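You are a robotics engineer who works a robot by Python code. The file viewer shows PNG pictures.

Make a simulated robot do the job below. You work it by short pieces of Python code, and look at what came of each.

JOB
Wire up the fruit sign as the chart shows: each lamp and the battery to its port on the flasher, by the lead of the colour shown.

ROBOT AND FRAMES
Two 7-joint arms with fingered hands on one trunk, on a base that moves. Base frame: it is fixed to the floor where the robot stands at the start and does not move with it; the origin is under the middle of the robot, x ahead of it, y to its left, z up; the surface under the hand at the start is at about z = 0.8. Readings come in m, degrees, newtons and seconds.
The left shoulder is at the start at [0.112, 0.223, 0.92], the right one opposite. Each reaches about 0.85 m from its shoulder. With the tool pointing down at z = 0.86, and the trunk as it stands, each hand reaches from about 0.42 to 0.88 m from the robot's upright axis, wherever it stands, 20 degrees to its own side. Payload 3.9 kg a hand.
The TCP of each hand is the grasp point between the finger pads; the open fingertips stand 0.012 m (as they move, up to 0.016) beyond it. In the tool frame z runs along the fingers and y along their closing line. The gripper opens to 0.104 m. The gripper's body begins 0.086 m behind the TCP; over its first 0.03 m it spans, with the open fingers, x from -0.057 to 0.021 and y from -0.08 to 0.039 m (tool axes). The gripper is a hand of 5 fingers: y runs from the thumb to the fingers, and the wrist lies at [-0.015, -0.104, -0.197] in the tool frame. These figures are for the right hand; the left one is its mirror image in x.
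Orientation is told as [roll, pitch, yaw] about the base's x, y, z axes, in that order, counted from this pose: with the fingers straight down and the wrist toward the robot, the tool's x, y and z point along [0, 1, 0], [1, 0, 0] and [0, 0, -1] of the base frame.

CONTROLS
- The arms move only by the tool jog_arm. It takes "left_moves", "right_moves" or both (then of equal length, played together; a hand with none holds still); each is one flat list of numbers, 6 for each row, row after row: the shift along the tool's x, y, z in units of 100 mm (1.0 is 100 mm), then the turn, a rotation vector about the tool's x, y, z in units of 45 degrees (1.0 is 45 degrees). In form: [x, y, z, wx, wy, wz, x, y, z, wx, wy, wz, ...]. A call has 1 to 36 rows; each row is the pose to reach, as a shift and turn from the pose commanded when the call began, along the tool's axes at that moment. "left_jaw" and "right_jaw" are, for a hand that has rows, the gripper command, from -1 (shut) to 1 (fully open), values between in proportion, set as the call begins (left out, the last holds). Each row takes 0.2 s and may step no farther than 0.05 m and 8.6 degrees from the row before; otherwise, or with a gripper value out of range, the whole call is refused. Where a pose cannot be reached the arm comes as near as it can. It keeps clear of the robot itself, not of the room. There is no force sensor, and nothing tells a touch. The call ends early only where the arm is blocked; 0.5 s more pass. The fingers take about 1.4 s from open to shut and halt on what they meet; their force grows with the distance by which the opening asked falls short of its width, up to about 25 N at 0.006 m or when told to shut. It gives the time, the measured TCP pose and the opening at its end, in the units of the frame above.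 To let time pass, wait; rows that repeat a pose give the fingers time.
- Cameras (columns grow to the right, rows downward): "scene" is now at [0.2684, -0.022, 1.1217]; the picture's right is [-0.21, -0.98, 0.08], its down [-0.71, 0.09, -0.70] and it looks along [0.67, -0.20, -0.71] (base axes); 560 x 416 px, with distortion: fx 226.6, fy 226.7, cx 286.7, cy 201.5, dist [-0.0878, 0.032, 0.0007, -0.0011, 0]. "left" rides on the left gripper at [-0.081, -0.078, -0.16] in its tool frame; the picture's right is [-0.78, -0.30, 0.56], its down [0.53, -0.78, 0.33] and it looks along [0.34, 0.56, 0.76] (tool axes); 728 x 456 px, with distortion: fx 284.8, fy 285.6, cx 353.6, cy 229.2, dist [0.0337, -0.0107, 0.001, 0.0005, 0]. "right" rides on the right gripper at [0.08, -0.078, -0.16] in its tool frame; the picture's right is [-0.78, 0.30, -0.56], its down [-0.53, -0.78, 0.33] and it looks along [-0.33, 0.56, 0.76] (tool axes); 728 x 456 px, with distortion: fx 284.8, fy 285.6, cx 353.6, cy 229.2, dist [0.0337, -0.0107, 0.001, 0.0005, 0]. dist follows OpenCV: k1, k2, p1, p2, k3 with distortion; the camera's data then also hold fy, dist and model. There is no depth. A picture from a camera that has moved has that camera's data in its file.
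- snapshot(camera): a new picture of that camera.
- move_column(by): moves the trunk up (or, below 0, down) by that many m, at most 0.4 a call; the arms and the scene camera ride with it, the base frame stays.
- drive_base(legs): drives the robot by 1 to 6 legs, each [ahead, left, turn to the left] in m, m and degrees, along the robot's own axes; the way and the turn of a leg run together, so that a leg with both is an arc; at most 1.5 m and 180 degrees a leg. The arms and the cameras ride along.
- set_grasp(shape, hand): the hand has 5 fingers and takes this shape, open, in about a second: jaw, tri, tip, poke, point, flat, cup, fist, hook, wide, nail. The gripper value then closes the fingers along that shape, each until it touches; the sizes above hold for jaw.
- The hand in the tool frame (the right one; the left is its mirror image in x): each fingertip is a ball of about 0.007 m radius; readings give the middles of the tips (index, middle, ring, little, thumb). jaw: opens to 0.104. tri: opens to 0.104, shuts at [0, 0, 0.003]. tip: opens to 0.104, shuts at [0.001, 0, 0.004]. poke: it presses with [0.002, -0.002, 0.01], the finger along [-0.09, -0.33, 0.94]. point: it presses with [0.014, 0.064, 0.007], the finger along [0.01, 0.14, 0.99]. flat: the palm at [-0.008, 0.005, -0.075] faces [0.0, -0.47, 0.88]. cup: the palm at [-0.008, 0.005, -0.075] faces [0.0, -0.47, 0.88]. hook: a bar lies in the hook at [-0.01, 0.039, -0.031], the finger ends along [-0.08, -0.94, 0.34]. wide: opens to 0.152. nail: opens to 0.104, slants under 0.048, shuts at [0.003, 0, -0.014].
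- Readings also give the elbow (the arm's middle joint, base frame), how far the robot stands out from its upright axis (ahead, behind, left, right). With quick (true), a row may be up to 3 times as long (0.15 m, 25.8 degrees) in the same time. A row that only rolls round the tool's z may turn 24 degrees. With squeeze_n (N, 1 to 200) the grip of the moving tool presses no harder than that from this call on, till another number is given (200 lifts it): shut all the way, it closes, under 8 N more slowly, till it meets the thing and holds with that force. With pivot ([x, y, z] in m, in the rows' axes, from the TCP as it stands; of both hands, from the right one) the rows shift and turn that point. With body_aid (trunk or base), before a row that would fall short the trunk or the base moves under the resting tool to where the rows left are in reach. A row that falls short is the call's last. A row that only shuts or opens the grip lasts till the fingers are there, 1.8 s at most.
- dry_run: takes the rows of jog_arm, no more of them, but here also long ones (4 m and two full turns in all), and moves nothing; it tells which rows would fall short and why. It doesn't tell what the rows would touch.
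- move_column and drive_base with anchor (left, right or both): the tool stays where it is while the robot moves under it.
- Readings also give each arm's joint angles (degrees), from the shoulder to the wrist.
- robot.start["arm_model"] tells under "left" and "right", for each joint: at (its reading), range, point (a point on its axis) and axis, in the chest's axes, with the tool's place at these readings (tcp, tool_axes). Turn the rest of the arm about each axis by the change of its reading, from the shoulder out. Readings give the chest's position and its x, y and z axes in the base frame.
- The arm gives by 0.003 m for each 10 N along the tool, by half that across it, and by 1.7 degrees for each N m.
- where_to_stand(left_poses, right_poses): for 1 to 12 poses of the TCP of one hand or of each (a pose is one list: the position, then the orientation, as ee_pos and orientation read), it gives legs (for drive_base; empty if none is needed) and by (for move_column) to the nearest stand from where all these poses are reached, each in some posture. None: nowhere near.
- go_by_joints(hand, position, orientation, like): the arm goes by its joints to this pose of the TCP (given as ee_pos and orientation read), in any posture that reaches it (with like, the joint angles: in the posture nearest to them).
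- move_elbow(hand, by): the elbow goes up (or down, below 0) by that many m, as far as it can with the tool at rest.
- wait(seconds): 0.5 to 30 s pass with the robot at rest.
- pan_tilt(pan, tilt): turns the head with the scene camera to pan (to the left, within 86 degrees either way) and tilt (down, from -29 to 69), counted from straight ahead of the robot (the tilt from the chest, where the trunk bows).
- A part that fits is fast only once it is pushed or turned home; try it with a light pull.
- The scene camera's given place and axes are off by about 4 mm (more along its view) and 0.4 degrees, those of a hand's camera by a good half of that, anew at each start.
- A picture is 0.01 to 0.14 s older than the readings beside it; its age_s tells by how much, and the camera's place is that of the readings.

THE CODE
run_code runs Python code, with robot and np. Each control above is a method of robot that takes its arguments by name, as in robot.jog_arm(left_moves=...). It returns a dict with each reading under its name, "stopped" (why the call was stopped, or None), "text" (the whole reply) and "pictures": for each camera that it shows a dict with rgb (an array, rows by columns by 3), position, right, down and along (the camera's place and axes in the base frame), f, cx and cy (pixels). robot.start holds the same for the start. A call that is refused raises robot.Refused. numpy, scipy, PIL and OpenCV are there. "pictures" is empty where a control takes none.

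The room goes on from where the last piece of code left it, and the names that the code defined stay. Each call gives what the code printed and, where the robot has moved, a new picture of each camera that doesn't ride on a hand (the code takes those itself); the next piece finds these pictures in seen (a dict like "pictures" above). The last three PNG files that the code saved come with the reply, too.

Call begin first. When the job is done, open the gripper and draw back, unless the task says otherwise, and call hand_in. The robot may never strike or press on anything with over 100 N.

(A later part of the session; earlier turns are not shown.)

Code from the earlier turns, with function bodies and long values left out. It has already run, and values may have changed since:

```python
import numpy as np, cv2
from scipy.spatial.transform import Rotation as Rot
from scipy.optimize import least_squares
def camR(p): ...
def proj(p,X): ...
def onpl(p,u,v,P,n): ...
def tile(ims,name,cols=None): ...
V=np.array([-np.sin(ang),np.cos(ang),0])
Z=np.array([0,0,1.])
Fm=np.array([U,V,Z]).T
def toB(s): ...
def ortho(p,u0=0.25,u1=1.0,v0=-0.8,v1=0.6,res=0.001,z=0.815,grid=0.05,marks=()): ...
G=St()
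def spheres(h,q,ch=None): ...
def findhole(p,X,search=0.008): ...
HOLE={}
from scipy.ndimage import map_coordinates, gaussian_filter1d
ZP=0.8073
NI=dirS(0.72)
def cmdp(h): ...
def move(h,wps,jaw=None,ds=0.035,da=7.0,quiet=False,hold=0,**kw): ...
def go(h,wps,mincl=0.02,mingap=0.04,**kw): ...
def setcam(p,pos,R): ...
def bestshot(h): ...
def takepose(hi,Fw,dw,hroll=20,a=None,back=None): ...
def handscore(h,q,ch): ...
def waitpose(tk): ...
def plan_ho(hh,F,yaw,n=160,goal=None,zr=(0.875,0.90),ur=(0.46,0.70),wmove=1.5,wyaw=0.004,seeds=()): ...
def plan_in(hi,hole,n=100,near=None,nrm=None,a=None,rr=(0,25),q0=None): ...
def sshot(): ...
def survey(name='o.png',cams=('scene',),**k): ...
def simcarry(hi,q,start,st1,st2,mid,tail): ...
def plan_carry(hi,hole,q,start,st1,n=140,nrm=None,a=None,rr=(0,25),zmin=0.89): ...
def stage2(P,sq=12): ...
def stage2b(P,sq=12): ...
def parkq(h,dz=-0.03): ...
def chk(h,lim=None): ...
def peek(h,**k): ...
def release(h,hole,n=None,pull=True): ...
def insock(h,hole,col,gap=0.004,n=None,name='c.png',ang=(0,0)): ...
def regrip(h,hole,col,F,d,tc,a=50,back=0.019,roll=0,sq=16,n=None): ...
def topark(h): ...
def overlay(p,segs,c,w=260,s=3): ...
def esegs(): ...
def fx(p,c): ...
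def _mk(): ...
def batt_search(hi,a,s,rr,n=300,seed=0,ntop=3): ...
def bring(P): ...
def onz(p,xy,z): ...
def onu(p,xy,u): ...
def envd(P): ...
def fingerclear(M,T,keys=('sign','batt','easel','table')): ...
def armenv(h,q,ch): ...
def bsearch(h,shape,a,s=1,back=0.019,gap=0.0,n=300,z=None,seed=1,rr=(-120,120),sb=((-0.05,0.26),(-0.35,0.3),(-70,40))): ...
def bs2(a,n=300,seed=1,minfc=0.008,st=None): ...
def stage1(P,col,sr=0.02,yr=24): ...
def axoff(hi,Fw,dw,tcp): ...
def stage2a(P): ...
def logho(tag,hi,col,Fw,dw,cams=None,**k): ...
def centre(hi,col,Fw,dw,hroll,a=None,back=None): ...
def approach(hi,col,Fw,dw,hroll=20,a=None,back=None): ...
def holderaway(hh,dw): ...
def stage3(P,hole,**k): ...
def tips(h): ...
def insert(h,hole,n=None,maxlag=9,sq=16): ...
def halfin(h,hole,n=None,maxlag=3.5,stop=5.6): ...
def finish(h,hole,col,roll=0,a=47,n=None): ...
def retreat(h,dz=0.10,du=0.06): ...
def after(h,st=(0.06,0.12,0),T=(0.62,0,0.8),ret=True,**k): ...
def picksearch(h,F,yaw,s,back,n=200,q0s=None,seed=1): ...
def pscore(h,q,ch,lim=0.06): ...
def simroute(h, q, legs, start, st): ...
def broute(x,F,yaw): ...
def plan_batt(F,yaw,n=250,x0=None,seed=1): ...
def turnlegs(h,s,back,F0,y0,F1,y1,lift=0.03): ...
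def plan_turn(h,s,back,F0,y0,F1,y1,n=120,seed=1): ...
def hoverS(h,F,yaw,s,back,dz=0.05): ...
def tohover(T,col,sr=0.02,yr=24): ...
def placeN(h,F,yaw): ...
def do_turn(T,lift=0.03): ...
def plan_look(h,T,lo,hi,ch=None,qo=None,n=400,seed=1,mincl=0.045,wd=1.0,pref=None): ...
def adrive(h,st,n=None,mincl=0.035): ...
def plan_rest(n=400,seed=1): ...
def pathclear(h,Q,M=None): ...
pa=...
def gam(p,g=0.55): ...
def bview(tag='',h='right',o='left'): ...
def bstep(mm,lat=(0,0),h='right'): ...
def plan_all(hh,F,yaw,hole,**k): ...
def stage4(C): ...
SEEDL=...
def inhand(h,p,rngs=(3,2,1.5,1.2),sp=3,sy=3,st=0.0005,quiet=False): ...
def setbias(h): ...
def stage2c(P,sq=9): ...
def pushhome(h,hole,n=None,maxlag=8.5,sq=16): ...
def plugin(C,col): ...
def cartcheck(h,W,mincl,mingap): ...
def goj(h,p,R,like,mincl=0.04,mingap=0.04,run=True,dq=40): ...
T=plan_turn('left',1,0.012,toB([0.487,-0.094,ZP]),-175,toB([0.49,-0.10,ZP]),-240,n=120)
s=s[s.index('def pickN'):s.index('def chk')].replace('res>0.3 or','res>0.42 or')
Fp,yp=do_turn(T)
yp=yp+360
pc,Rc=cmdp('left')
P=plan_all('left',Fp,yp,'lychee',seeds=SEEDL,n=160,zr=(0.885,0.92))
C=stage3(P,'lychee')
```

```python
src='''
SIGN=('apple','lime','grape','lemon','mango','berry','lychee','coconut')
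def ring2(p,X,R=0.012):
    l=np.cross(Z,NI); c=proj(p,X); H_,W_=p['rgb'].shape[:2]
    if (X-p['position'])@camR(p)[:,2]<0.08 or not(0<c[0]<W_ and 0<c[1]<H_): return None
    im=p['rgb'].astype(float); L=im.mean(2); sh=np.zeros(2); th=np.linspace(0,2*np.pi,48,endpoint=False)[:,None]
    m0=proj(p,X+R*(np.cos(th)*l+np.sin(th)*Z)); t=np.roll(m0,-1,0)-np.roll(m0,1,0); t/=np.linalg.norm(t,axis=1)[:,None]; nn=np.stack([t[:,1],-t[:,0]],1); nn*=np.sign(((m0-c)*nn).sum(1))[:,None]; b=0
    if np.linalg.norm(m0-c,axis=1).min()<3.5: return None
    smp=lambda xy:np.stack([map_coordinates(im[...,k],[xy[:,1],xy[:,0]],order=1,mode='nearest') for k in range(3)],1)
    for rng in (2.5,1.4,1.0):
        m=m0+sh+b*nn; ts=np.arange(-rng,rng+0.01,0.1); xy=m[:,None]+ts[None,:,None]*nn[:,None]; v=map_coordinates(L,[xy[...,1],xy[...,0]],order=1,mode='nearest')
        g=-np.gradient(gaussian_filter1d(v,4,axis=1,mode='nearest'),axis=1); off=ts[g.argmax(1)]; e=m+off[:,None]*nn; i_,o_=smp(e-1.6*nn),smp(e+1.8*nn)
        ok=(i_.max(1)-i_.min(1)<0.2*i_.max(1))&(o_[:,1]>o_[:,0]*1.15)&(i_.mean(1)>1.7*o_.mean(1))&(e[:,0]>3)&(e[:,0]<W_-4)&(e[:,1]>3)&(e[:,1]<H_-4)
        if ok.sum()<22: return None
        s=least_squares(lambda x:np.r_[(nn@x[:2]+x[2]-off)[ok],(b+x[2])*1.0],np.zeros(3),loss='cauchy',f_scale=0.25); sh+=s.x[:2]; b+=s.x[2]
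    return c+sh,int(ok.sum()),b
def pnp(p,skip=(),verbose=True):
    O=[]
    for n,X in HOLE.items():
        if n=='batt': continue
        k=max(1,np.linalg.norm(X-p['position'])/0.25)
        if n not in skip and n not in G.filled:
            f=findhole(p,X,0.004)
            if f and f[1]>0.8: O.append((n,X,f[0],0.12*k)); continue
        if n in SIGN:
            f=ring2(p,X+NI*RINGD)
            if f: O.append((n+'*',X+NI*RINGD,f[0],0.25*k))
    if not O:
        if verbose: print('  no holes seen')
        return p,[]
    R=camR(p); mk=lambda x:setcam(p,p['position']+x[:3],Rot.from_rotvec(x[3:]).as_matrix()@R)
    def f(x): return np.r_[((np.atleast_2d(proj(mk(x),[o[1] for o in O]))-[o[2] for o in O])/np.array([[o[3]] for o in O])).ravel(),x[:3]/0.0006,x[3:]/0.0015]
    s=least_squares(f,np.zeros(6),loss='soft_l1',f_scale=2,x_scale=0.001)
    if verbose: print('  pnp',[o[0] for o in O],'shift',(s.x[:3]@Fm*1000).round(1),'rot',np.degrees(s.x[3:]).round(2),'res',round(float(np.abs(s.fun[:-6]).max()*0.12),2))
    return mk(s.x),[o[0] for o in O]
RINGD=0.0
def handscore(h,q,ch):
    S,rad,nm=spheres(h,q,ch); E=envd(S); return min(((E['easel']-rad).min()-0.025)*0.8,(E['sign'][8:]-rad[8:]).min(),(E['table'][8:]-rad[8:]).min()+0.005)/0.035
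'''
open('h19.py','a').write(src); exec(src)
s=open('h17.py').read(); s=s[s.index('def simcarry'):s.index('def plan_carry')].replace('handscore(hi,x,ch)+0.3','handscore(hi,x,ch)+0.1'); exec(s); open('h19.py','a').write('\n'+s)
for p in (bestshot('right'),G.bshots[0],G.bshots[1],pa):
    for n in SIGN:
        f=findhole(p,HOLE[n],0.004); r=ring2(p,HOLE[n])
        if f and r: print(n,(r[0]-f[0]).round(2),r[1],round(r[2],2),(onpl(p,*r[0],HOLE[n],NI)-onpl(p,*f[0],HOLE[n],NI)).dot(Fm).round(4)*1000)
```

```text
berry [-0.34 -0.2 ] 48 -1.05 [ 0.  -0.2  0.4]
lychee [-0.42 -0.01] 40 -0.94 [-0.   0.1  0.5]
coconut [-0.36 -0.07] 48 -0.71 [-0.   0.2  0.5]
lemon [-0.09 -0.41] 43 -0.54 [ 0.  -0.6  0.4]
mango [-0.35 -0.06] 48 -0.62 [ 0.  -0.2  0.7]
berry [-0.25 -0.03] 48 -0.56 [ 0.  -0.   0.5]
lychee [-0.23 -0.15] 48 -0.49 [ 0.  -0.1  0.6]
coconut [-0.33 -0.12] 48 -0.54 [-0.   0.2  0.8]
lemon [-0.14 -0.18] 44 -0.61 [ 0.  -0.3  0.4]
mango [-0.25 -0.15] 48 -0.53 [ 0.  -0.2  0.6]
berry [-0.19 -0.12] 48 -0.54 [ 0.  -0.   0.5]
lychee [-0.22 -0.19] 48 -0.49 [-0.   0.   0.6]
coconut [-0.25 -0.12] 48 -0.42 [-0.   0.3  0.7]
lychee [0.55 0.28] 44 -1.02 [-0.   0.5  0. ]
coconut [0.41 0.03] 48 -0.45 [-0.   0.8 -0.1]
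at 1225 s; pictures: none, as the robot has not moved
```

```python
RINGD=0.00025; ring2.__defaults__=(0.0114,); open('h19.py','a').write('\nRINGD=0.00025; ring2.__defaults__=(0.0114,)\n')
plugin(C,'pink')
```

```text
start gap 12.3 tip [-0.1 -0.3] dir [0.7 0.4] lag [ 2.7 -0.1 -1.1] slip [-0.3 -0.1 -0. ] [-1.2 -2.7] holes 3 n 38 open 0.0035
   +1.2 gap 11.3 tip [ 0.5 -0.5] dir [0.8 0.3] lag [ 2.6  0.6 -1.3] slip [-0.3 -0.1  0. ] [-1.5 -2.7] holes 3 n 38 open 0.0035
   +1.2 gap 10.3 tip [ 0.3 -0.8] dir [ 0.6 -0.3] lag [ 2.3  0.6 -1.5] slip [-0.3 -0.1  0.1] [-2.  -2.4] holes 3 n 38 open 0.0035
   +1.2 gap 9.5 tip [-0.9 -0.9] dir [ 0.6 -0.7] lag [ 1.9 -0.6 -1.4] slip [-0.2 -0.1  0.1] [-2.3 -2.2] holes 3 n 38 open 0.0035
   +1.2 gap 8.3 tip [-0.1 -0.3] dir [ 0.9 -0.2] lag [ 1.9  0.1 -1.1] slip [-0.2 -0.1  0. ] [-2.  -2.7] holes 3 n 38 open 0.0035
   +1.2 gap 8.3 tip [-0.  -0.4] dir [1.5 1.3] lag [ 0.9 -0.3 -2. ] slip [-0.4 -0.2 -0. ] [-0.7 -3.7] holes 3 n 38 open 0.0034
   +1.2 gap 7.6 tip [-0.1 -0.5] dir [1.8 0.1] lag [ 0.4 -0.6 -1.4] slip [-0.5 -0.2  0.1] [-2.  -3.6] holes 3 n 40 open 0.0034
   +1.5 gap 6.6 tip [-0.2 -0.7] dir [0.9 0.1] lag [ 0.1 -0.2 -1.6] slip [-0.7 -0.2  0.1] [-1.7 -2.8] holes 3 n 39 open 0.0034
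   +1.5 gap 5.9 tip [-0.2 -0.8] dir [0.3 0.1] lag [-0.6  0.2 -1.7] slip [-0.8 -0.2  0.1] [-1.5 -2.3] holes 3 n 39 open 0.0034
   +1.5 gap 5.5 tip [-0.2 -0.5] dir [ 1.6 -1. ] lag [-1.3 -0.5 -0.9] slip [-1.2 -0.3  0.1] [-2.8 -3.2] holes 3 n 40 open 0.0034
   +1.5 gap 5.3 tip [-0.1 -0.3] dir [ 2.5 -2.2] lag [-1.6 -0.5 -0. ] slip [-2.2  0.1  0. ] [-4.4 -3.8] holes 3 n 39 open 0.0029
   +1.5 gap 4.8 tip [-0.2 -0.4] dir [ 2.3 -3.4] lag [-2.2 -0.5  0.4] slip [-2.5  0.2  0.1] [-5.4 -3.2] holes 3 n 39 open 0.003
   +1.5 gap 4.8 tip [-0.3 -0.4] dir [ 2.1 -3.5] lag [-3.6 -0.4  0.5] slip [-2.6  0.2  0. ] [-5.4 -2.9] holes 3 n 38 open 0.003
   +1.5 gap 4.2 tip [-0.3 -0.5] dir [ 1.8 -3.1] lag [-4.3 -0.3  0.1] slip [-2.8  0.2  0. ] [-5.  -2.8] holes 3 n 37 open 0.003
   +1.5 gap 1.4 tip [-0.3 -0.8] dir [ 2.3 -3.1] lag [-3.1 -0.6 -0.1] slip [-2.8  0.1  0.1] [-5.1 -3.2] holes 3 n 37 open 0.0029
   +1.5 gap 0.4 tip [-0.2 -0.9] dir [ 2.6 -2.5] lag [-3.4 -0.7 -0.4] slip [-2.9  0.   0.1] [-4.8 -3.7] holes 3 n 39 open 0.0029
   +1.5 gap 0.3 tip [ 0.  -0.9] dir [ 2.6 -3.2] lag [-4.4 -0.5 -0.1] slip [-3.3 -0.   0.2] [-5.2 -3.5] holes 3 n 39 open 0.003
  home
   -7.5 gap 0.2 tip [ 0.3 -0.4] dir [ 2.2 -2.6] lag [2.2 0.  0.1] slip [-2.4  0.1  0.1] [-4.7 -3.3] holes 3 n 39 open 0.0026
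   -2.0 gap 0.2 tip [0.5 0. ] dir [ 2.6 -1. ] lag [ 3.7 -0.1 -0.3] slip [-1.8  0.   0. ] [-3.4 -4. ] holes 3 n 39 open 0.0023
  light pull: gap 0.2 -> 0.2
   +1.5 gap 0.2 tip [ 0.3 -0.5] dir [ 2.5 -1.7] lag [ 2.3 -0.1 -0.5] slip [-1.9  0.1  0. ] [-3.9 -3.8] holes 3 n 39 open 0.0023
  seated? lychee pink gap 0.1 n 56 res 0.27 holes 3
at 1242 s; pictures: scene, c.png, s.png
```

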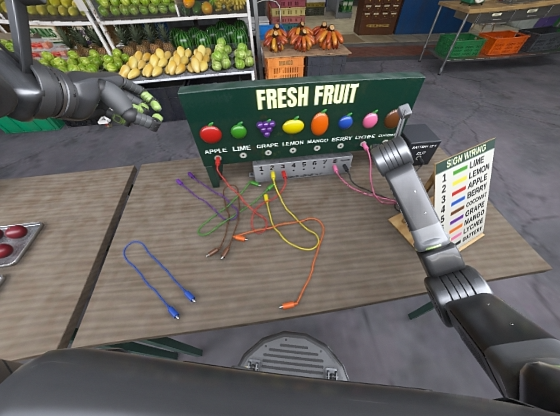

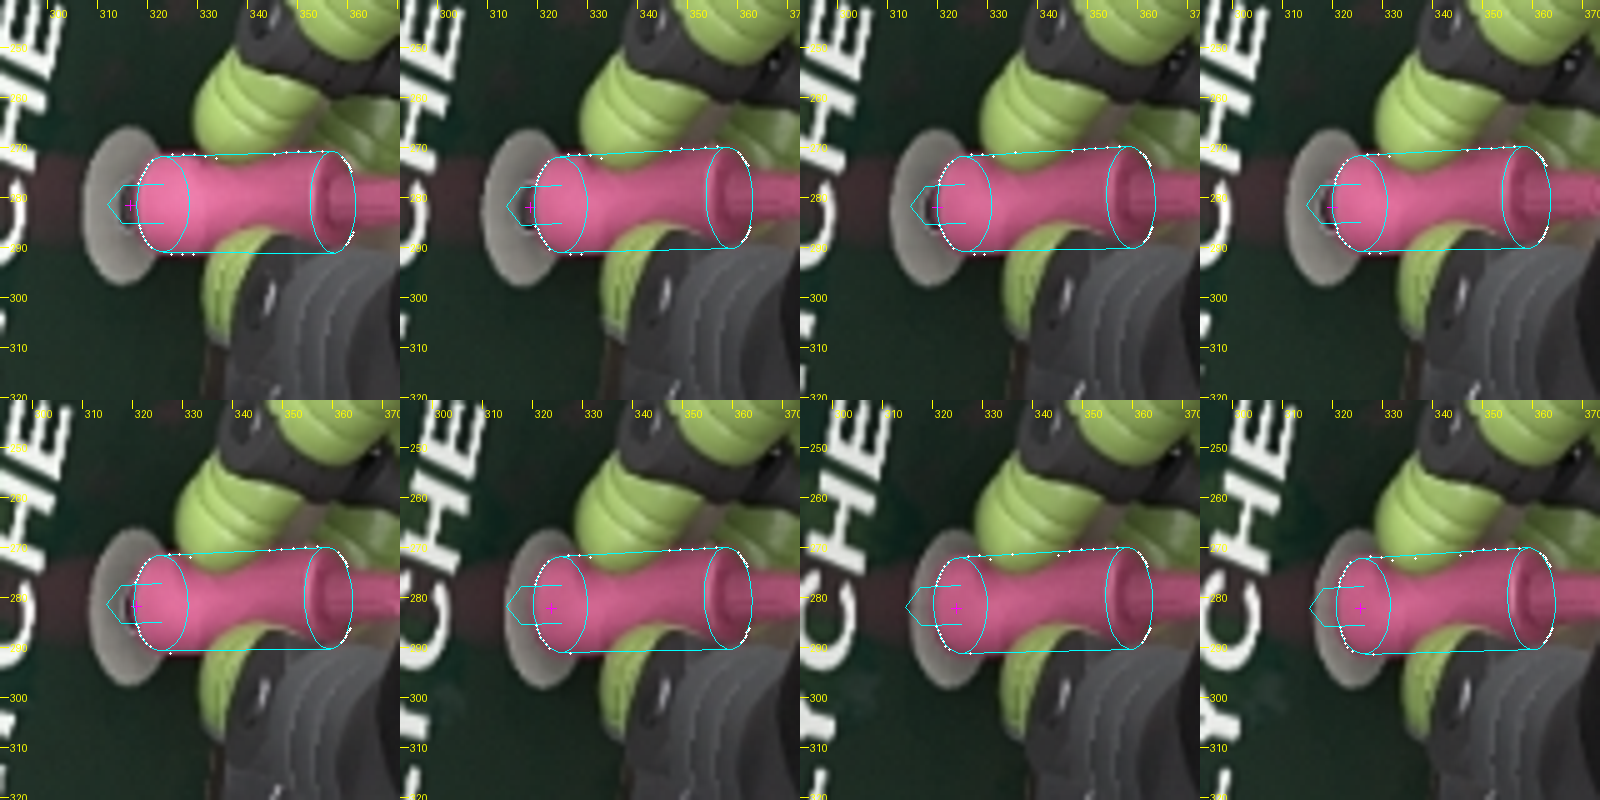

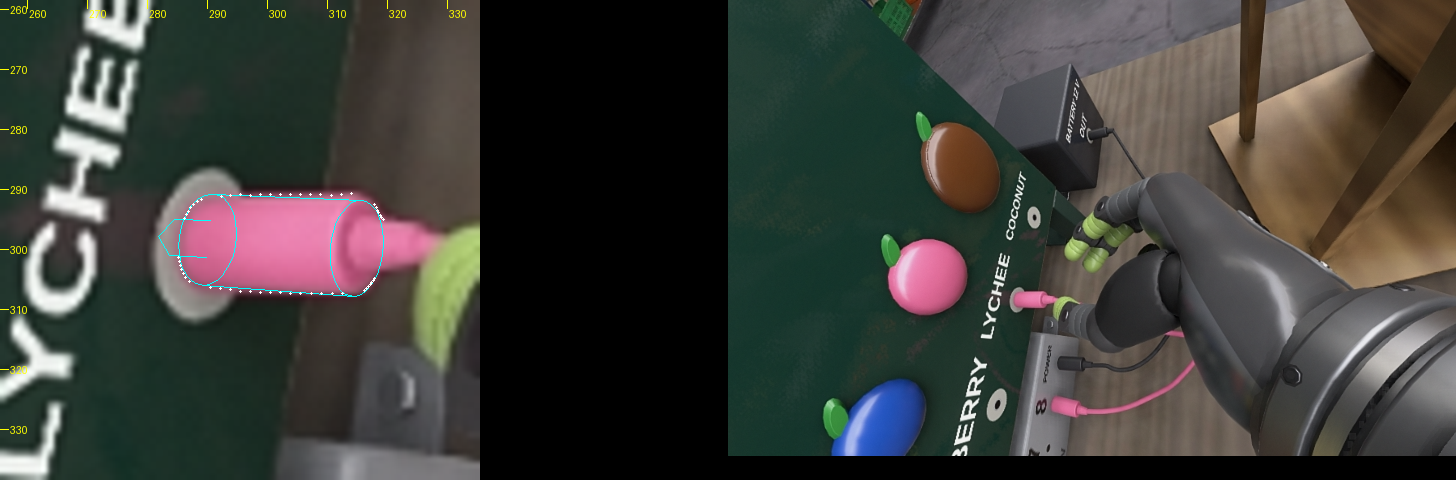

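```python
after('right',st=(0.05,0.1,0),T=(0.6,0.05,0.8),v0=-0.45,v1=0.58,res=0.00075)
P=plan_all('left',toB([0.381,0.068,ZP]),90,'p7',seeds=SEEDL+[[-0.1,0.05,0,0.5,0.03,0.89,85,20]],n=160)
```

```text
reach right [ 68.  66. -18. 124.  76. -94.  89.] ((0.0722, 'easel'), 0.296, 10) elbow off 0.078
    at [ 0.504 -0.278  1.256] [ 68.  64. -17. 124.  75. -96.  89.] t 1248.1
  sweep (0.161, 'right tip')
base [ 0.048  0.1   -0.3  ] t 1250.5
handover stand [-0.018  0.087 -0.671] at [0.46  0.049 0.9  ] yaw 90 hroll 23 score 0.97
     left [ 64.  17. -93. 111.  24. -94.  95.] (0.109, 'palm-table')
     left [ 60.  16. -96. 106.  18. -88.  96.] (0.059, 'palm-table')
     left [ 64.  17. -93. 110.  22. -92.  95.] (0.099, 'palm-table')
     left [ 73.   9. -80.  82.  56. -89.  70.] (0.143, 'palm-table')
     right [ 10.  48. -33. 111. -32.   5. 118.] (0.112, 'flange-table')
     right [ 16.  38. -41. 103. -35.   2. 115.] (0.08, 'flange-table')
carry: stand [0.086 0.078 0.783] roll 0 mid [ 0.603 -0.052  0.904] 32 score 0.91
     right [ 24.  19. -33. 100. -21. -60. 122.] (0.118, 'palm-table')
     right [  9.  23. -33. 120. -28. -68. 125.] (0.118, 'palm-table')
     right [ 29.   6. -27.  79. -45. -73. 142.] (0.079, 'palm-table')
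     right [ 44.   1. -27.  48. -47. -62. 152.] (0.059, 'palm-table')
at 1252 s; pictures: scene, o.png
```

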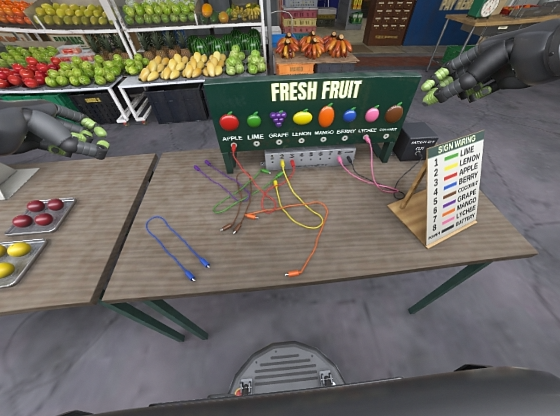

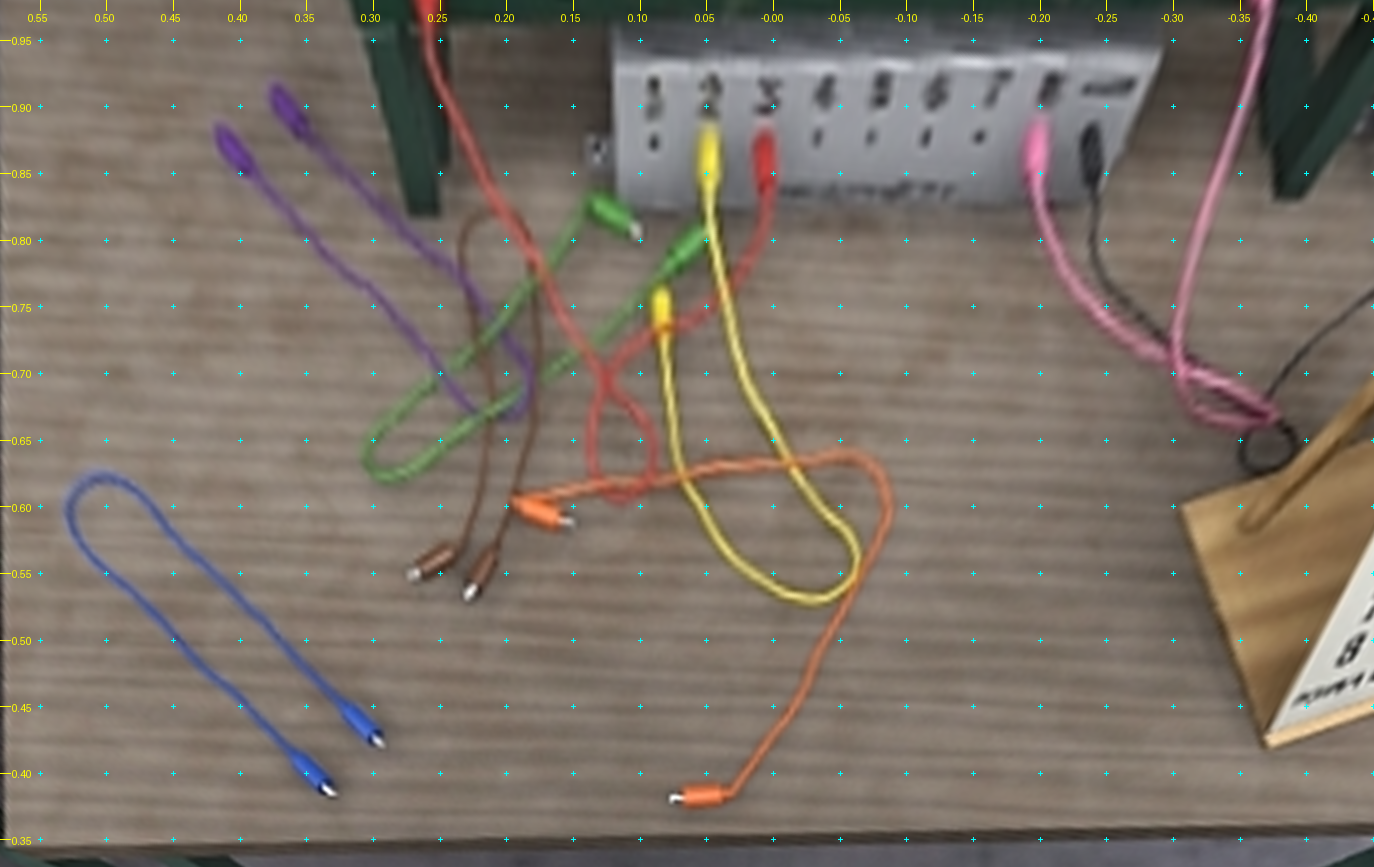

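```python
stage1(P,'orange')
```

```text
sweep (0.213, 'right tip')
base [-0.02   0.087 -0.7  ] t 1253.3
  reach left [ 72.  20. -92. 116.  34. -94.  96.] ((0.1103, 'table'), 0.226, 12) elbow off 0.023
    at [0.382 0.084 0.906] [ 73.  20. -92. 117.  34. -95.  96.] t 1259.0
left at [0.3791 0.0862 0.8465] err [-2.4  1.7  2.7] 0.3 q [ 67.  20. -97. 113.  26. -90.  98.] open 0.0268 t 1259.8
orange coarse 0.79 F [0.3826 0.0718 0.8073] yaw 94.7 n 56 res 0.08
at 1260 s; pictures: scene, c.png
```

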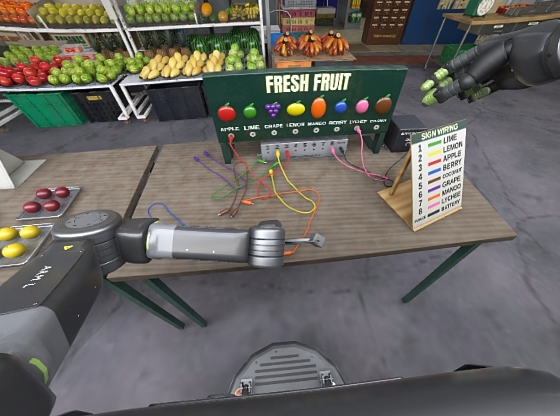

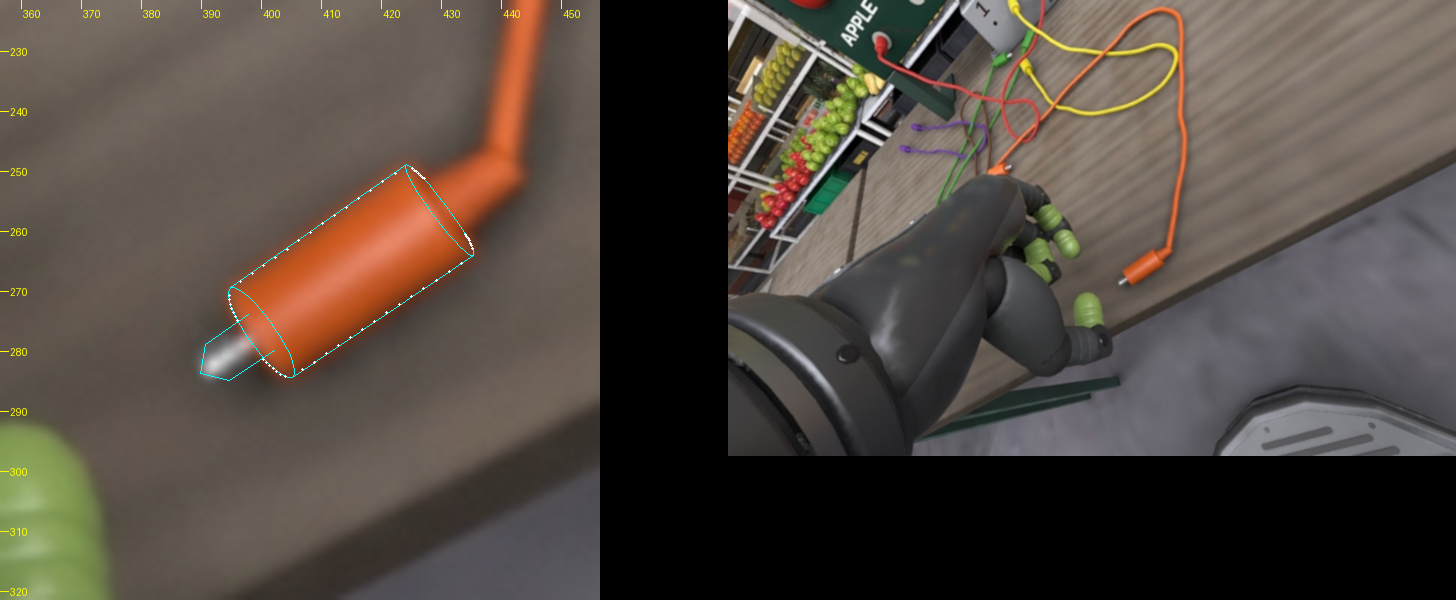

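```python
src='''
def centre(hi,col,Fw,dw,hroll,a=None,back=None):
    E=[]
    for k in range(3):
        F,d,tc,o=logho('fine',hi,col,Fw,dw,cams=(hi,),sF=0.0004,sd=0.015,rngs=(2.5,2,1.5,1.5))
        p,R=takepose(hi,F,d,hroll,a,back); E.append(p-tc[0]+cmdp(hi)[0]); e=np.mean(E,0)-cmdp(hi)[0]; ep=e-d*(e@d)
        if k==2 or (np.linalg.norm(ep)<0.0009 and abs(e@d)<0.0015): break
        move(hi,(cmdp(hi)[0]+e*0.85,None),quiet=True)
    tile(G.fims,'c.png'); return F,d
def stage24(P):
    stage2a(P); stage2c(P); C=stage3(P,P['hole']); G.C=C
    if C['sc']<0.45: raise Exception('poor carry plan')
    stage4(C); return C
'''
open('h19.py','a').write(src); exec(src)
P['Fh']=toB([0.48,0.04,0.9])
C=stage24(P)
```

```text
near: F [0.3819 0.0715 0.8073] 95.0 res 0.06 n 49 off [ 0.4 -1.5  0.7]
  closed: heights 0.9 0.7 open 0.0092 back 5.3 res 0.11 n 36
  inhand dx [-0.3 -0.3 -0.3] rot [ 0.1 -0.3] n 43 res 0.07 open 0.0091
left at [0.4747 0.0367 0.8871] err [-0.4  0.2 -0.3] 0.3 q [ 74.   6. -83.  72.  60. -84.  67.] open 0.0091 t 1268.6
  inhand dx [-0.1 -0.3 -0. ] rot [-0.2  0.8] n 43 res 0.04 open 0.0091
  bring gap 30.0
  reach right [ 22.  55. -44. 111.  45.   3.  51.] ((0.1512, 'easel'), 0.005, 12) elbow off 0.014
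    at [ 0.458 -0.042  0.974] [ 22.  55. -44. 111.  46.   2.  51.] t 1272.4
  fit2 F [0.4787 0.0411 0.8992] dF [-0.4  1.2  0.1] yaw 86.9 pitch 0.2 n [36, 18] res 0.06 shifts [-0.3  0.4  0.5  0.1]
  gap 22.7
   near back 43.0 up -17.3 y 1.2 a 53.7 yaw -0.6 idx [ 8.5 19.7  4.2] mid [-9.  19.8  4.1] th [ -0.1 -20.4   3.3] t 1274.7
  gap 5.8
  spread of estimates [1.3 0.6 0.2]
   fine back 20.6 up 0.6 y -0.4 a 56.4 yaw -1.0 idx [ 8.5 19.7  4.2] mid [-9.  19.8  4.1] th [ -0.1 -20.4   3.3] t 1276.6
   fine back 18.4 up -0.5 y 0.1 a 56.6 yaw -1.2 idx [ 8.5 19.7  4.2] mid [-9.  19.8  4.1] th [ -0.1 -20.4   3.3] t 1277.2
  closed idx [ 8.7 10.1  4.4] mid [-9.7  9.5  4.3] th [ -0.4 -14.7   2.5] t 1279.2
   free back 19.0 up -0.4 y -0.0 a 60.2 yaw 3.2 idx [8.5 9.8 4.1] mid [-9.3  8.2  3.2] th [  0.9 -14.    2.6] t 1282.9
   free back 19.0 up -0.2 y -0.2 a 61.8 yaw 3.8 idx [8.5 9.8 4.1] mid [-9.3  8.2  3.2] th [  0.9 -14.    2.6] t 1283.6
  inhand dx [-0.3 -0.1 -0.1] rot [ 0.9 -0.7] n 36 res 0.06 open 0.007
  reach left [ 78.  82. -47. 131.  76. -71.  95.] ((0.2464, 'table'), 0.176, 13) elbow off 0.014
    at [0.406 0.353 1.201] [ 79.  82. -47. 130.  76. -72.  95.] t 1288.7
  inhand dx [-0.6 -0.1 -0.1] rot [ 0.6 -0.8] n 36 res 0.07 open 0.0071
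carry: stand [-0.042  0.09  35.656] roll 0 mid [ 0.669 -0.109  0.89 ] 53 score 0.86
     right [ 31.  18. -12.  75.  33. -32.  60.] (0.072, 'wrist-easel')
     right [-15.  35.  31.  97.  36. -28.  76.] (0.072, 'wrist-easel')
     right [ 34.  -4.  54.  79. -67. -36. 115.] (0.076, 'flange-table')
     right [ 44.  10.  50.  49. -84. -35. 139.] (0.056, 'flange-table')
  carry check {'q': array([ 33.0377,  23.5156, -20.9123,  70.4498,  42.0745, -28.7948,  59.2001]), 'err': np.float64(0.0001), 'mar': 47, 'cl': (0.062, 'wrist-easel'), 'gap': 0.41}
  inhand dx [-0.5 -0.  -0. ] rot [-0.3 -0.8] n 33 res 0.06 open 0.0072
  inhand dx [ 0.1 -0.  -0.1] rot [ 1.7 -2.6] n 36 res 0.05 open 0.0064
  inhand dx [ 0.1 -0.1 -0.1] rot [ 1.6 -2.8] n 36 res 0.05 open 0.0064
  t 1295.6 [ 33.  24. -21.  72.  41. -29.  60.]
  base [-0.024  0.092  9.   ] [ 23.  32. -12.  80.  38. -30.  68.] pred [ 24.  31. -11.  81.  38. -31.  67.] (0.066, 'wrist-easel') tcp [ 0.656 -0.125  0.891] 
  base [-0.032  0.082 17.1  ] [ 12.  36.  -1.  86.  36. -30.  72.] pred [ 12.  38.  -0.  88.  36. -30.  73.] (0.064, 'wrist-easel') tcp [ 0.656 -0.127  0.892] 
  base [-0.035  0.092 26.3  ] [ -4.  41.  13.  91.  38. -28.  75.] pred [ -3.  41.  14.  93.  37. -28.  77.] (0.062, 'wrist-easel') tcp [ 0.656 -0.127  0.892] 
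  base [-0.038  0.093 36.2  ] [-19.  40.  29.  95.  40. -26.  77.] pred [-19.  41.  29.  96.  40. -25.  78.] (0.061, 'wrist-easel') tcp [ 0.656 -0.126  0.892] 
  inhand dx [-0.  -0.  -0.1] rot [ 0.8 -2.9] n 36 res 0.05 open 0.0064
  carry check {'q': array([ 36.8417,   7.3527,  46.7415,  57.9529, -73.5858, -38.0798, 131.1569]), 'err': np.float64(0.0002), 'mar': 22, 'cl': (0.059, 'palm-table'), 'gap': 0.434}
  inhand dx [-0.   0.  -0.1] rot [ 0.4 -2.7] n 36 res 0.06 open 0.0064
  inhand dx [-0.   0.1 -0.1] rot [-0.1 -2.6] n 36 res 0.07 open 0.0064
  inhand dx [-0.1  0.1 -0.2] rot [-0.7 -2.6] n 36 res 0.07 open 0.0064
  inhand dx [-0.   0.1 -0.1] rot [-0.9 -2.6] n 36 res 0.07 open 0.0064
  t 1312.5 [ 29.  17.  25.  59. -56. -50. 139.]
   aligned gap 13.6 tip [-0.4 -0.1] dir [-0.1 -0.6] lag [-0.9  0.6 -0.9] slip [-0.   0.1 -0.1] [-1.1 -2.6] holes 6 n 36 open 0.0064
  q [ 32.  19.  24.  54. -59. -48. 143.] (0.061, 'flange-table') idx [6.9 8.9 3.4] mid [-8.4  8.7  4.9] th [  0.5 -12.5   3.2] t 1314.5
at 1315 s; pictures: scene, ho.png, carry.png, c.png
```

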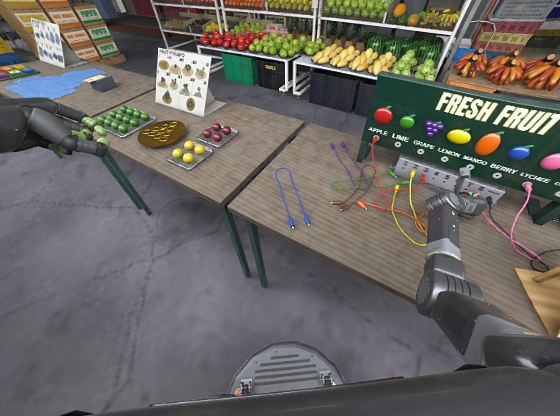

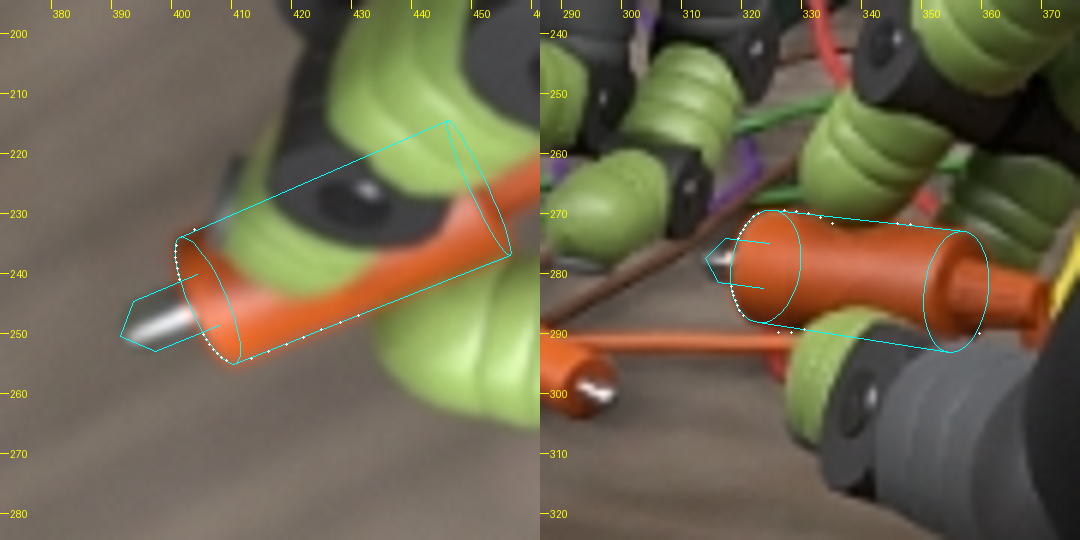

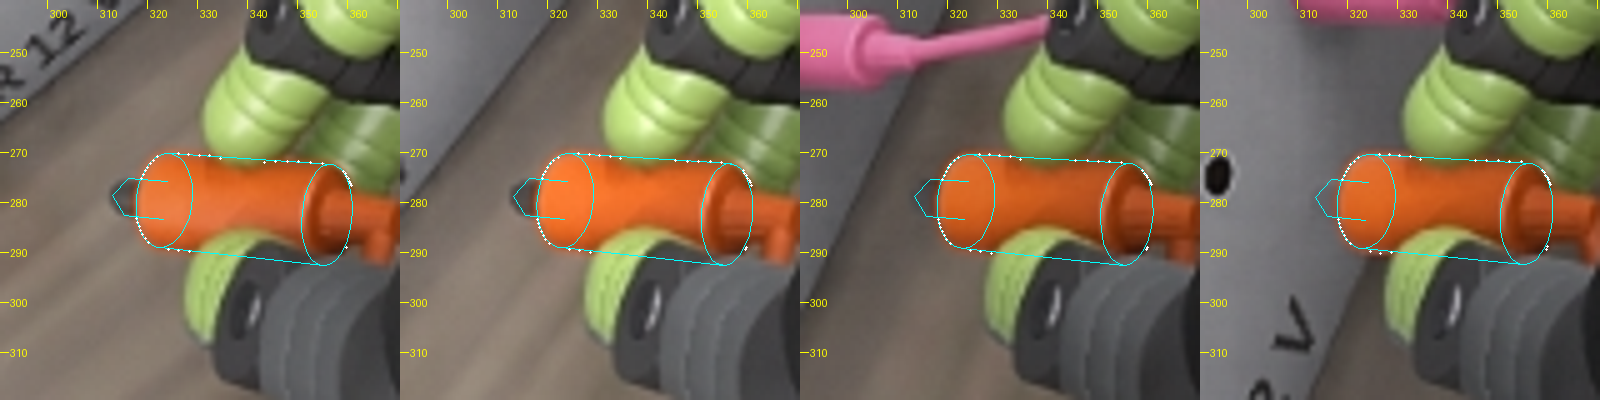

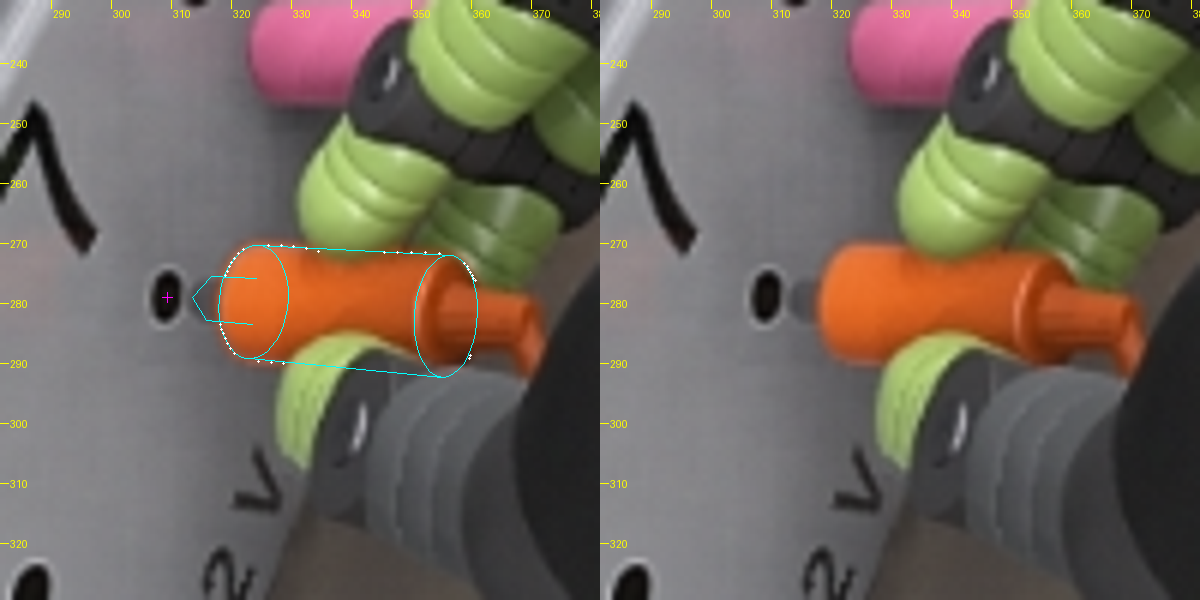

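```python
plugin(C,'orange')
after('right',st=(0.08,0.2,0),T=(0.62,0.15,0.8),v0=-0.35,v1=0.58,res=0.0007)
```

```text
start gap 13.6 tip [-0.4 -0.1] dir [-0.1 -0.7] lag [-1.   0.6 -0.9] slip [-0.   0.1 -0.1] [-1.1 -2.6] holes 6 n 36 open 0.0064
   +1.2 gap 11.8 tip [-0.2 -1.1] dir [-0.2 -0.8] lag [-0.4  0.7 -2. ] slip [ 0.   0.1 -0.1] [-1.1 -2.5] holes 6 n 36 open 0.0064
   +1.2 gap 11.0 tip [-0.7  0.4] dir [-0.2 -0.7] lag [-0.8  0.1 -0.9] slip [-0.   0.1 -0.1] [-1.1 -2.6] holes 6 n 36 open 0.0064
   +1.2 gap 9.8 tip [0.4 0.9] dir [-0.1 -0.4] lag [-0.7  0.8 -0.4] slip [-0.1  0.1 -0.1] [-0.9 -2.6] holes 6 n 36 open 0.0064
   +1.2 gap 9.0 tip [-0.4 -0. ] dir [-0.3 -0.8] lag [-1.1  0.1 -1.1] slip [-0.   0.1 -0.1] [-1.3 -2.5] holes 6 n 36 open 0.0064
   +1.2 gap 7.8 tip [-0.4  0. ] dir [-0.7 -1.2] lag [-0.8  0.3 -0.8] slip [-0.4  0.1 -0.1] [-1.7 -2.1] holes 6 n 37 open 0.0063
   +1.5 gap 7.1 tip [-0.4 -0.2] dir [-1.1 -1.3] lag [-1.8  0.3 -0.9] slip [-0.2 -0.1  0. ] [-1.8 -1.7] holes 6 n 35 open 0.0047
   +1.5 gap 6.6 tip [-0.4 -0.2] dir [-1.  -1.8] lag [-2.3  0.5 -0.8] slip [-0.7  0.2 -0.1] [-2.3 -1.8] holes 6 n 37 open 0.0051
   +1.5 gap 6.2 tip [-0.4 -0.2] dir [-1.1 -1.5] lag [-3.3  0.7 -0.9] slip [-0.8  0.2 -0.1] [-2.  -1.7] holes 6 n 37 open 0.0051
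   +1.5 gap 5.2 tip [-0.3 -0. ] dir [-0.8 -1.4] lag [-3.5  0.5 -0.8] slip [-1.   0.1 -0.1] [-1.8 -2. ] holes 6 n 35 open 0.0051
   +1.5 gap 4.9 tip [-0.3 -0. ] dir [-1.5 -3.4] lag [-3.9  1.   0.2] slip [-1.8  0.3 -0.1] [-3.9 -1.4] holes 6 n 33 open 0.0044
   +1.5 gap 4.3 tip [-0.1  0.4] dir [-0.4 -2.8] lag [-4.4  0.6  0.3] slip [-2.3  0.2 -0. ] [-3.2 -2.4] holes 6 n 34 open 0.0044
   +1.5 gap 2.5 tip [-0.1  0.4] dir [-0.9 -3.7] lag [-4.   0.8  0.8] slip [-2.3  0.2  0. ] [-4.1 -1.9] holes 6 n 34 open 0.0044
   +1.5 gap 1.3 tip [-0.   0.4] dir [-0.6 -3.6] lag [-4.3  0.7  0.7] slip [-2.3  0.1  0. ] [-4.  -2.2] holes 6 n 34 open 0.0044
   +1.5 gap 0.5 tip [-0.1  0.4] dir [-1.3 -3.5] lag [-5.   1.   0.6] slip [-2.4  0.1  0. ] [-3.9 -1.6] holes 6 n 33 open 0.0044
   +1.5 gap 0.2 tip [-0.1  0.3] dir [-0.9 -1.9] lag [-6.   0.8 -0.3] slip [-2.5  0.2 -0. ] [-2.3 -2. ] holes 6 n 33 open 0.0044
  home
   -5.7 gap -0.1 tip [-0.2 -0. ] dir [-0.3 -1.9] lag [-1.7  0.6 -0.7] slip [-0.8  0.4 -0.2] [-2.3 -2.4] holes 6 n 34 open 0.0032
   -2.0 gap 0.1 tip [-0.3 -0.2] dir [-1.3 -3.4] lag [ 0.4  1.  -0. ] slip [-1.1  0.4 -0.1] [-3.8 -1.5] holes 6 n 34 open 0.0045
  light pull: gap -0.1 -> 0.1
   +1.5 gap 0.1 tip [-0.2 -0. ] dir [-1.1 -2.9] lag [-1.   1.  -0.1] slip [-1.3  0.4 -0.1] [-3.3 -1.6] holes 6 n 35 open 0.0046
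  seated? p7 orange gap -0.7 n 55 res 0.13 holes 7
  reach right [ 52.  71. -16. 130.  72. -83.  91.] ((0.101, 'elbow-table'), 0.453, 9) elbow off 0.049
    at [0.459 0.124 1.198] [ 52.  70. -14. 130.  71. -85.  91.] t 1339.8
  sweep (0.144, 'right elbow-easel')
base [0.078 0.2   0.4  ] t 1343.4
at 1344 s; pictures: scene, c.png, s.png, o.png
```

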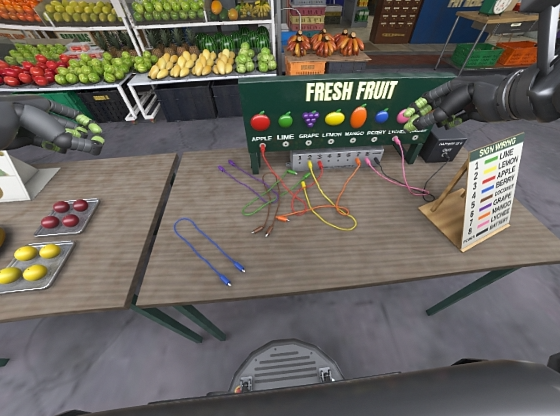

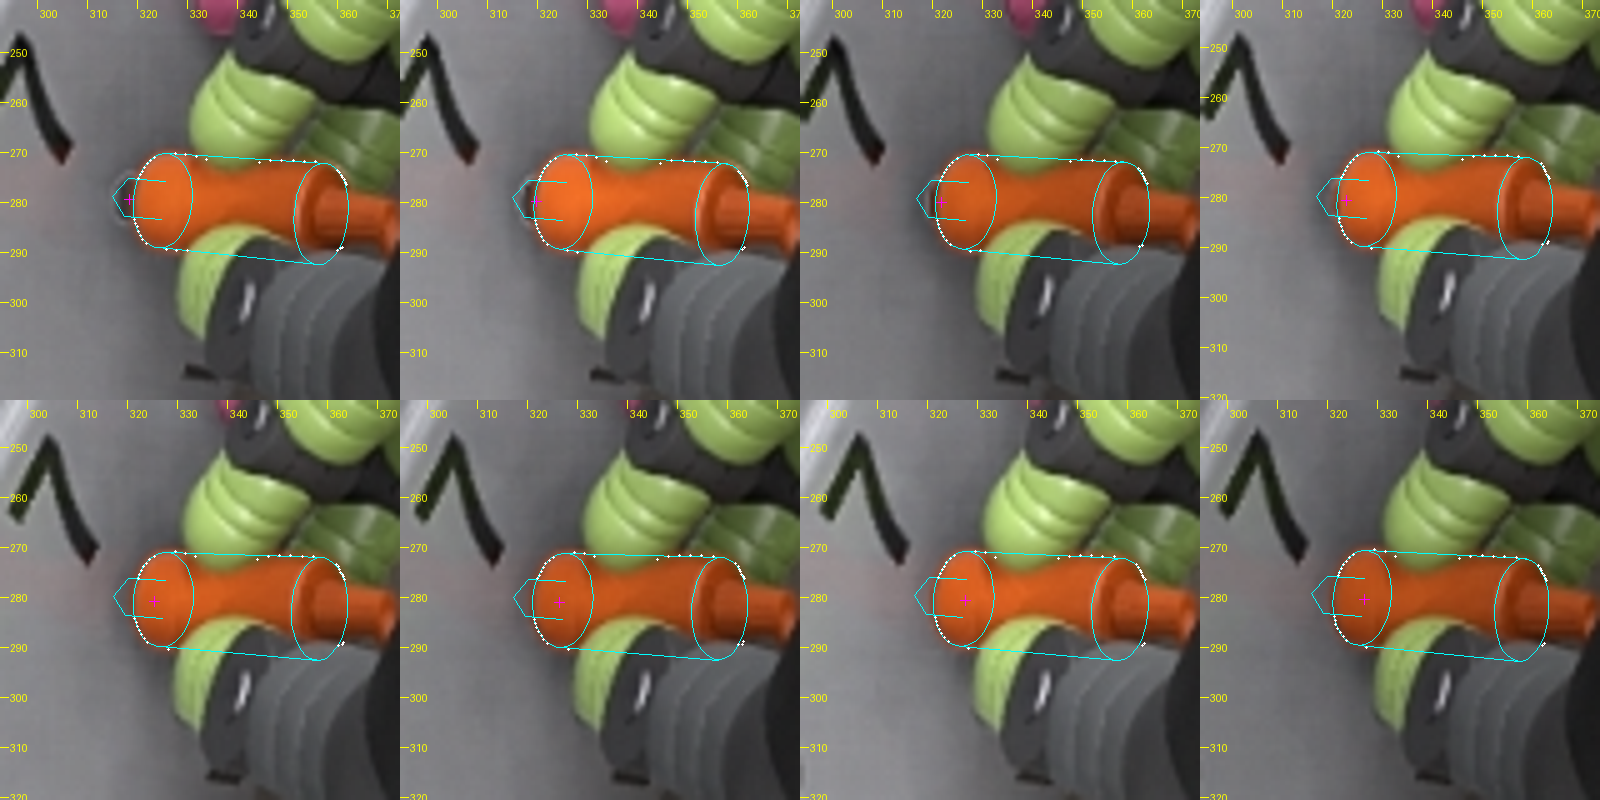

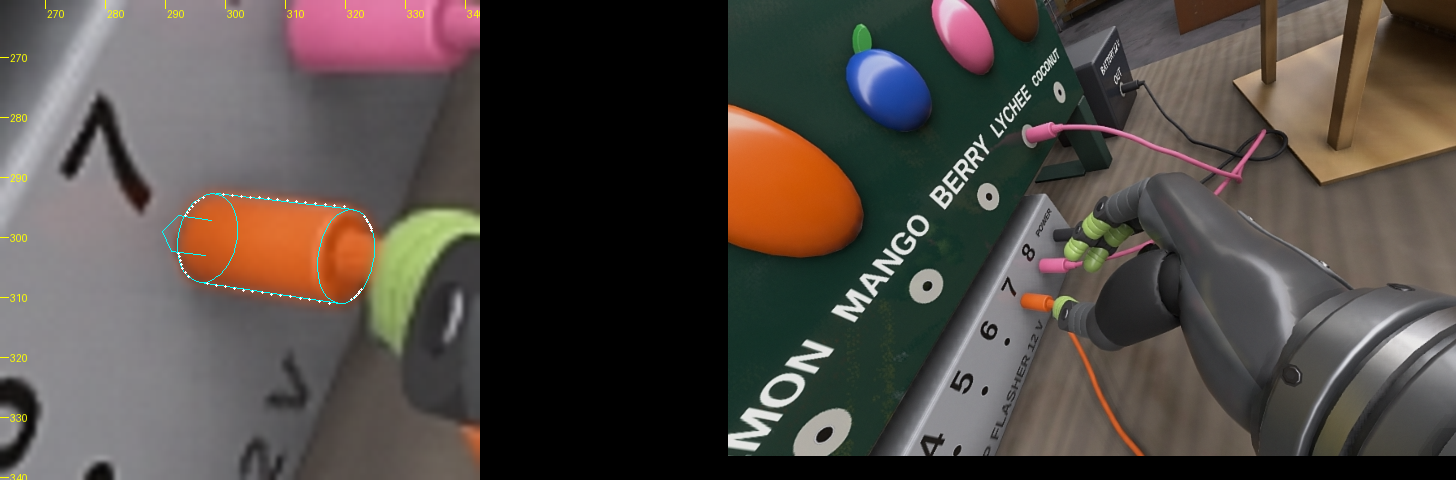

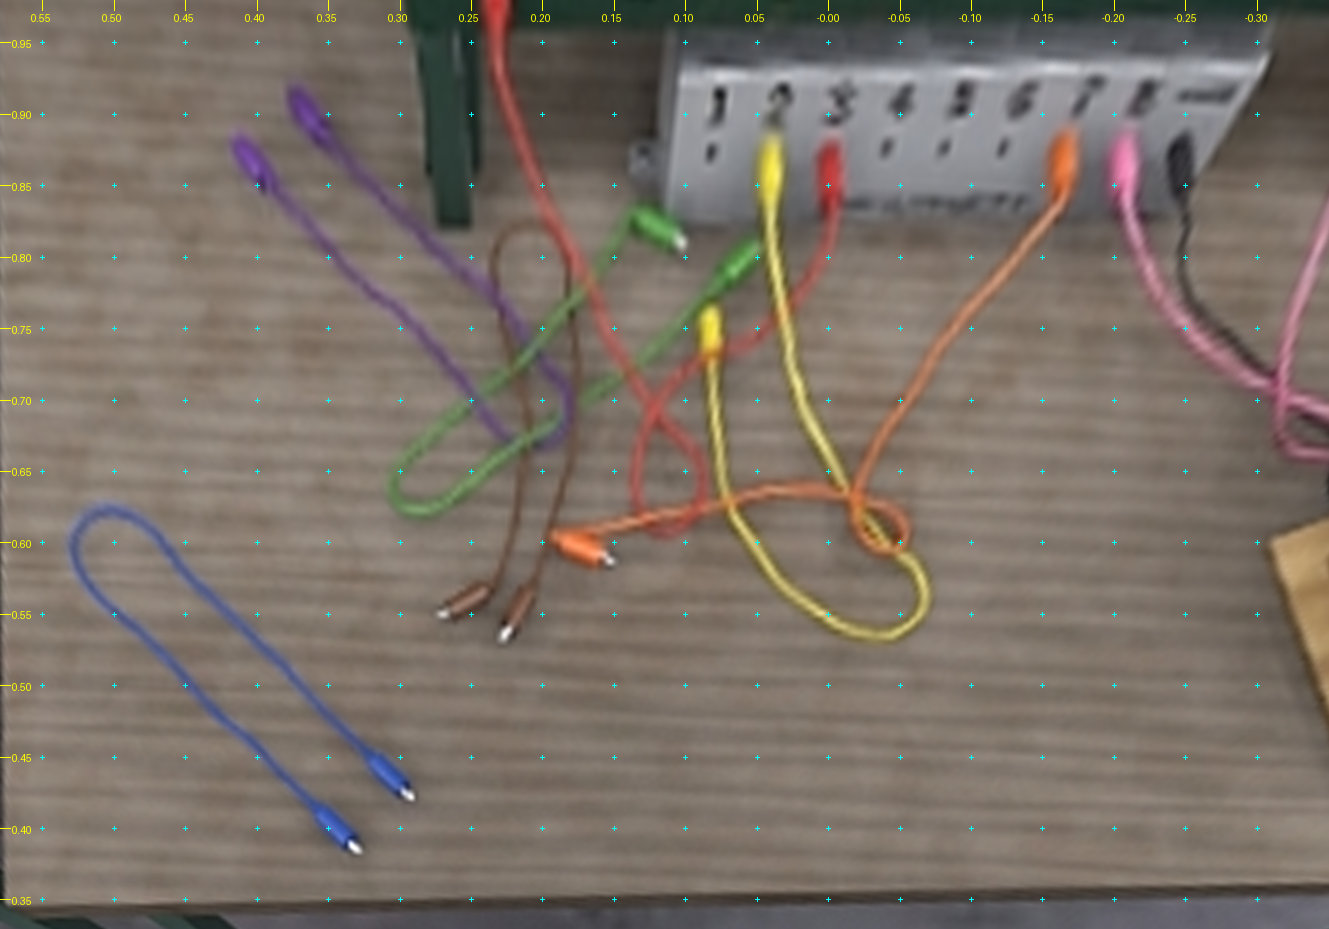

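```python
r=plan_look('left',toB([0.71,0.17,0.80]),[0.58,0.05,0.98],[0.70,0.30,1.06],n=300,mincl=0.06)
goj('left',*r[:3]); p=bestshot('left')
ortho(p,u0=0.52,u1=0.86,v0=0.0,v1=0.36,res=0.0003,z=0.803).save('o.png')
```

```text
look 0.8 cam [0.626 0.156 0.98 ] dist 0.199 (array([0.712, 0.27 , 0.846]), array([ 65.,  10., -78.,  63.,  20., -69.,  64.]), 1.0, (0.108, 'palm-sign'), (0.0508, 'table'), 0.266)
  reach left [ 65.  10. -78.  63.  20. -69.  64.] ((0.0499, 'table'), 0.263, 17) elbow off 0.0
    at [0.712 0.27  0.849] [ 65.  10. -77.  64.  20. -70.  64.] t 1349.8
at 1350 s; pictures: scene, o.png
```

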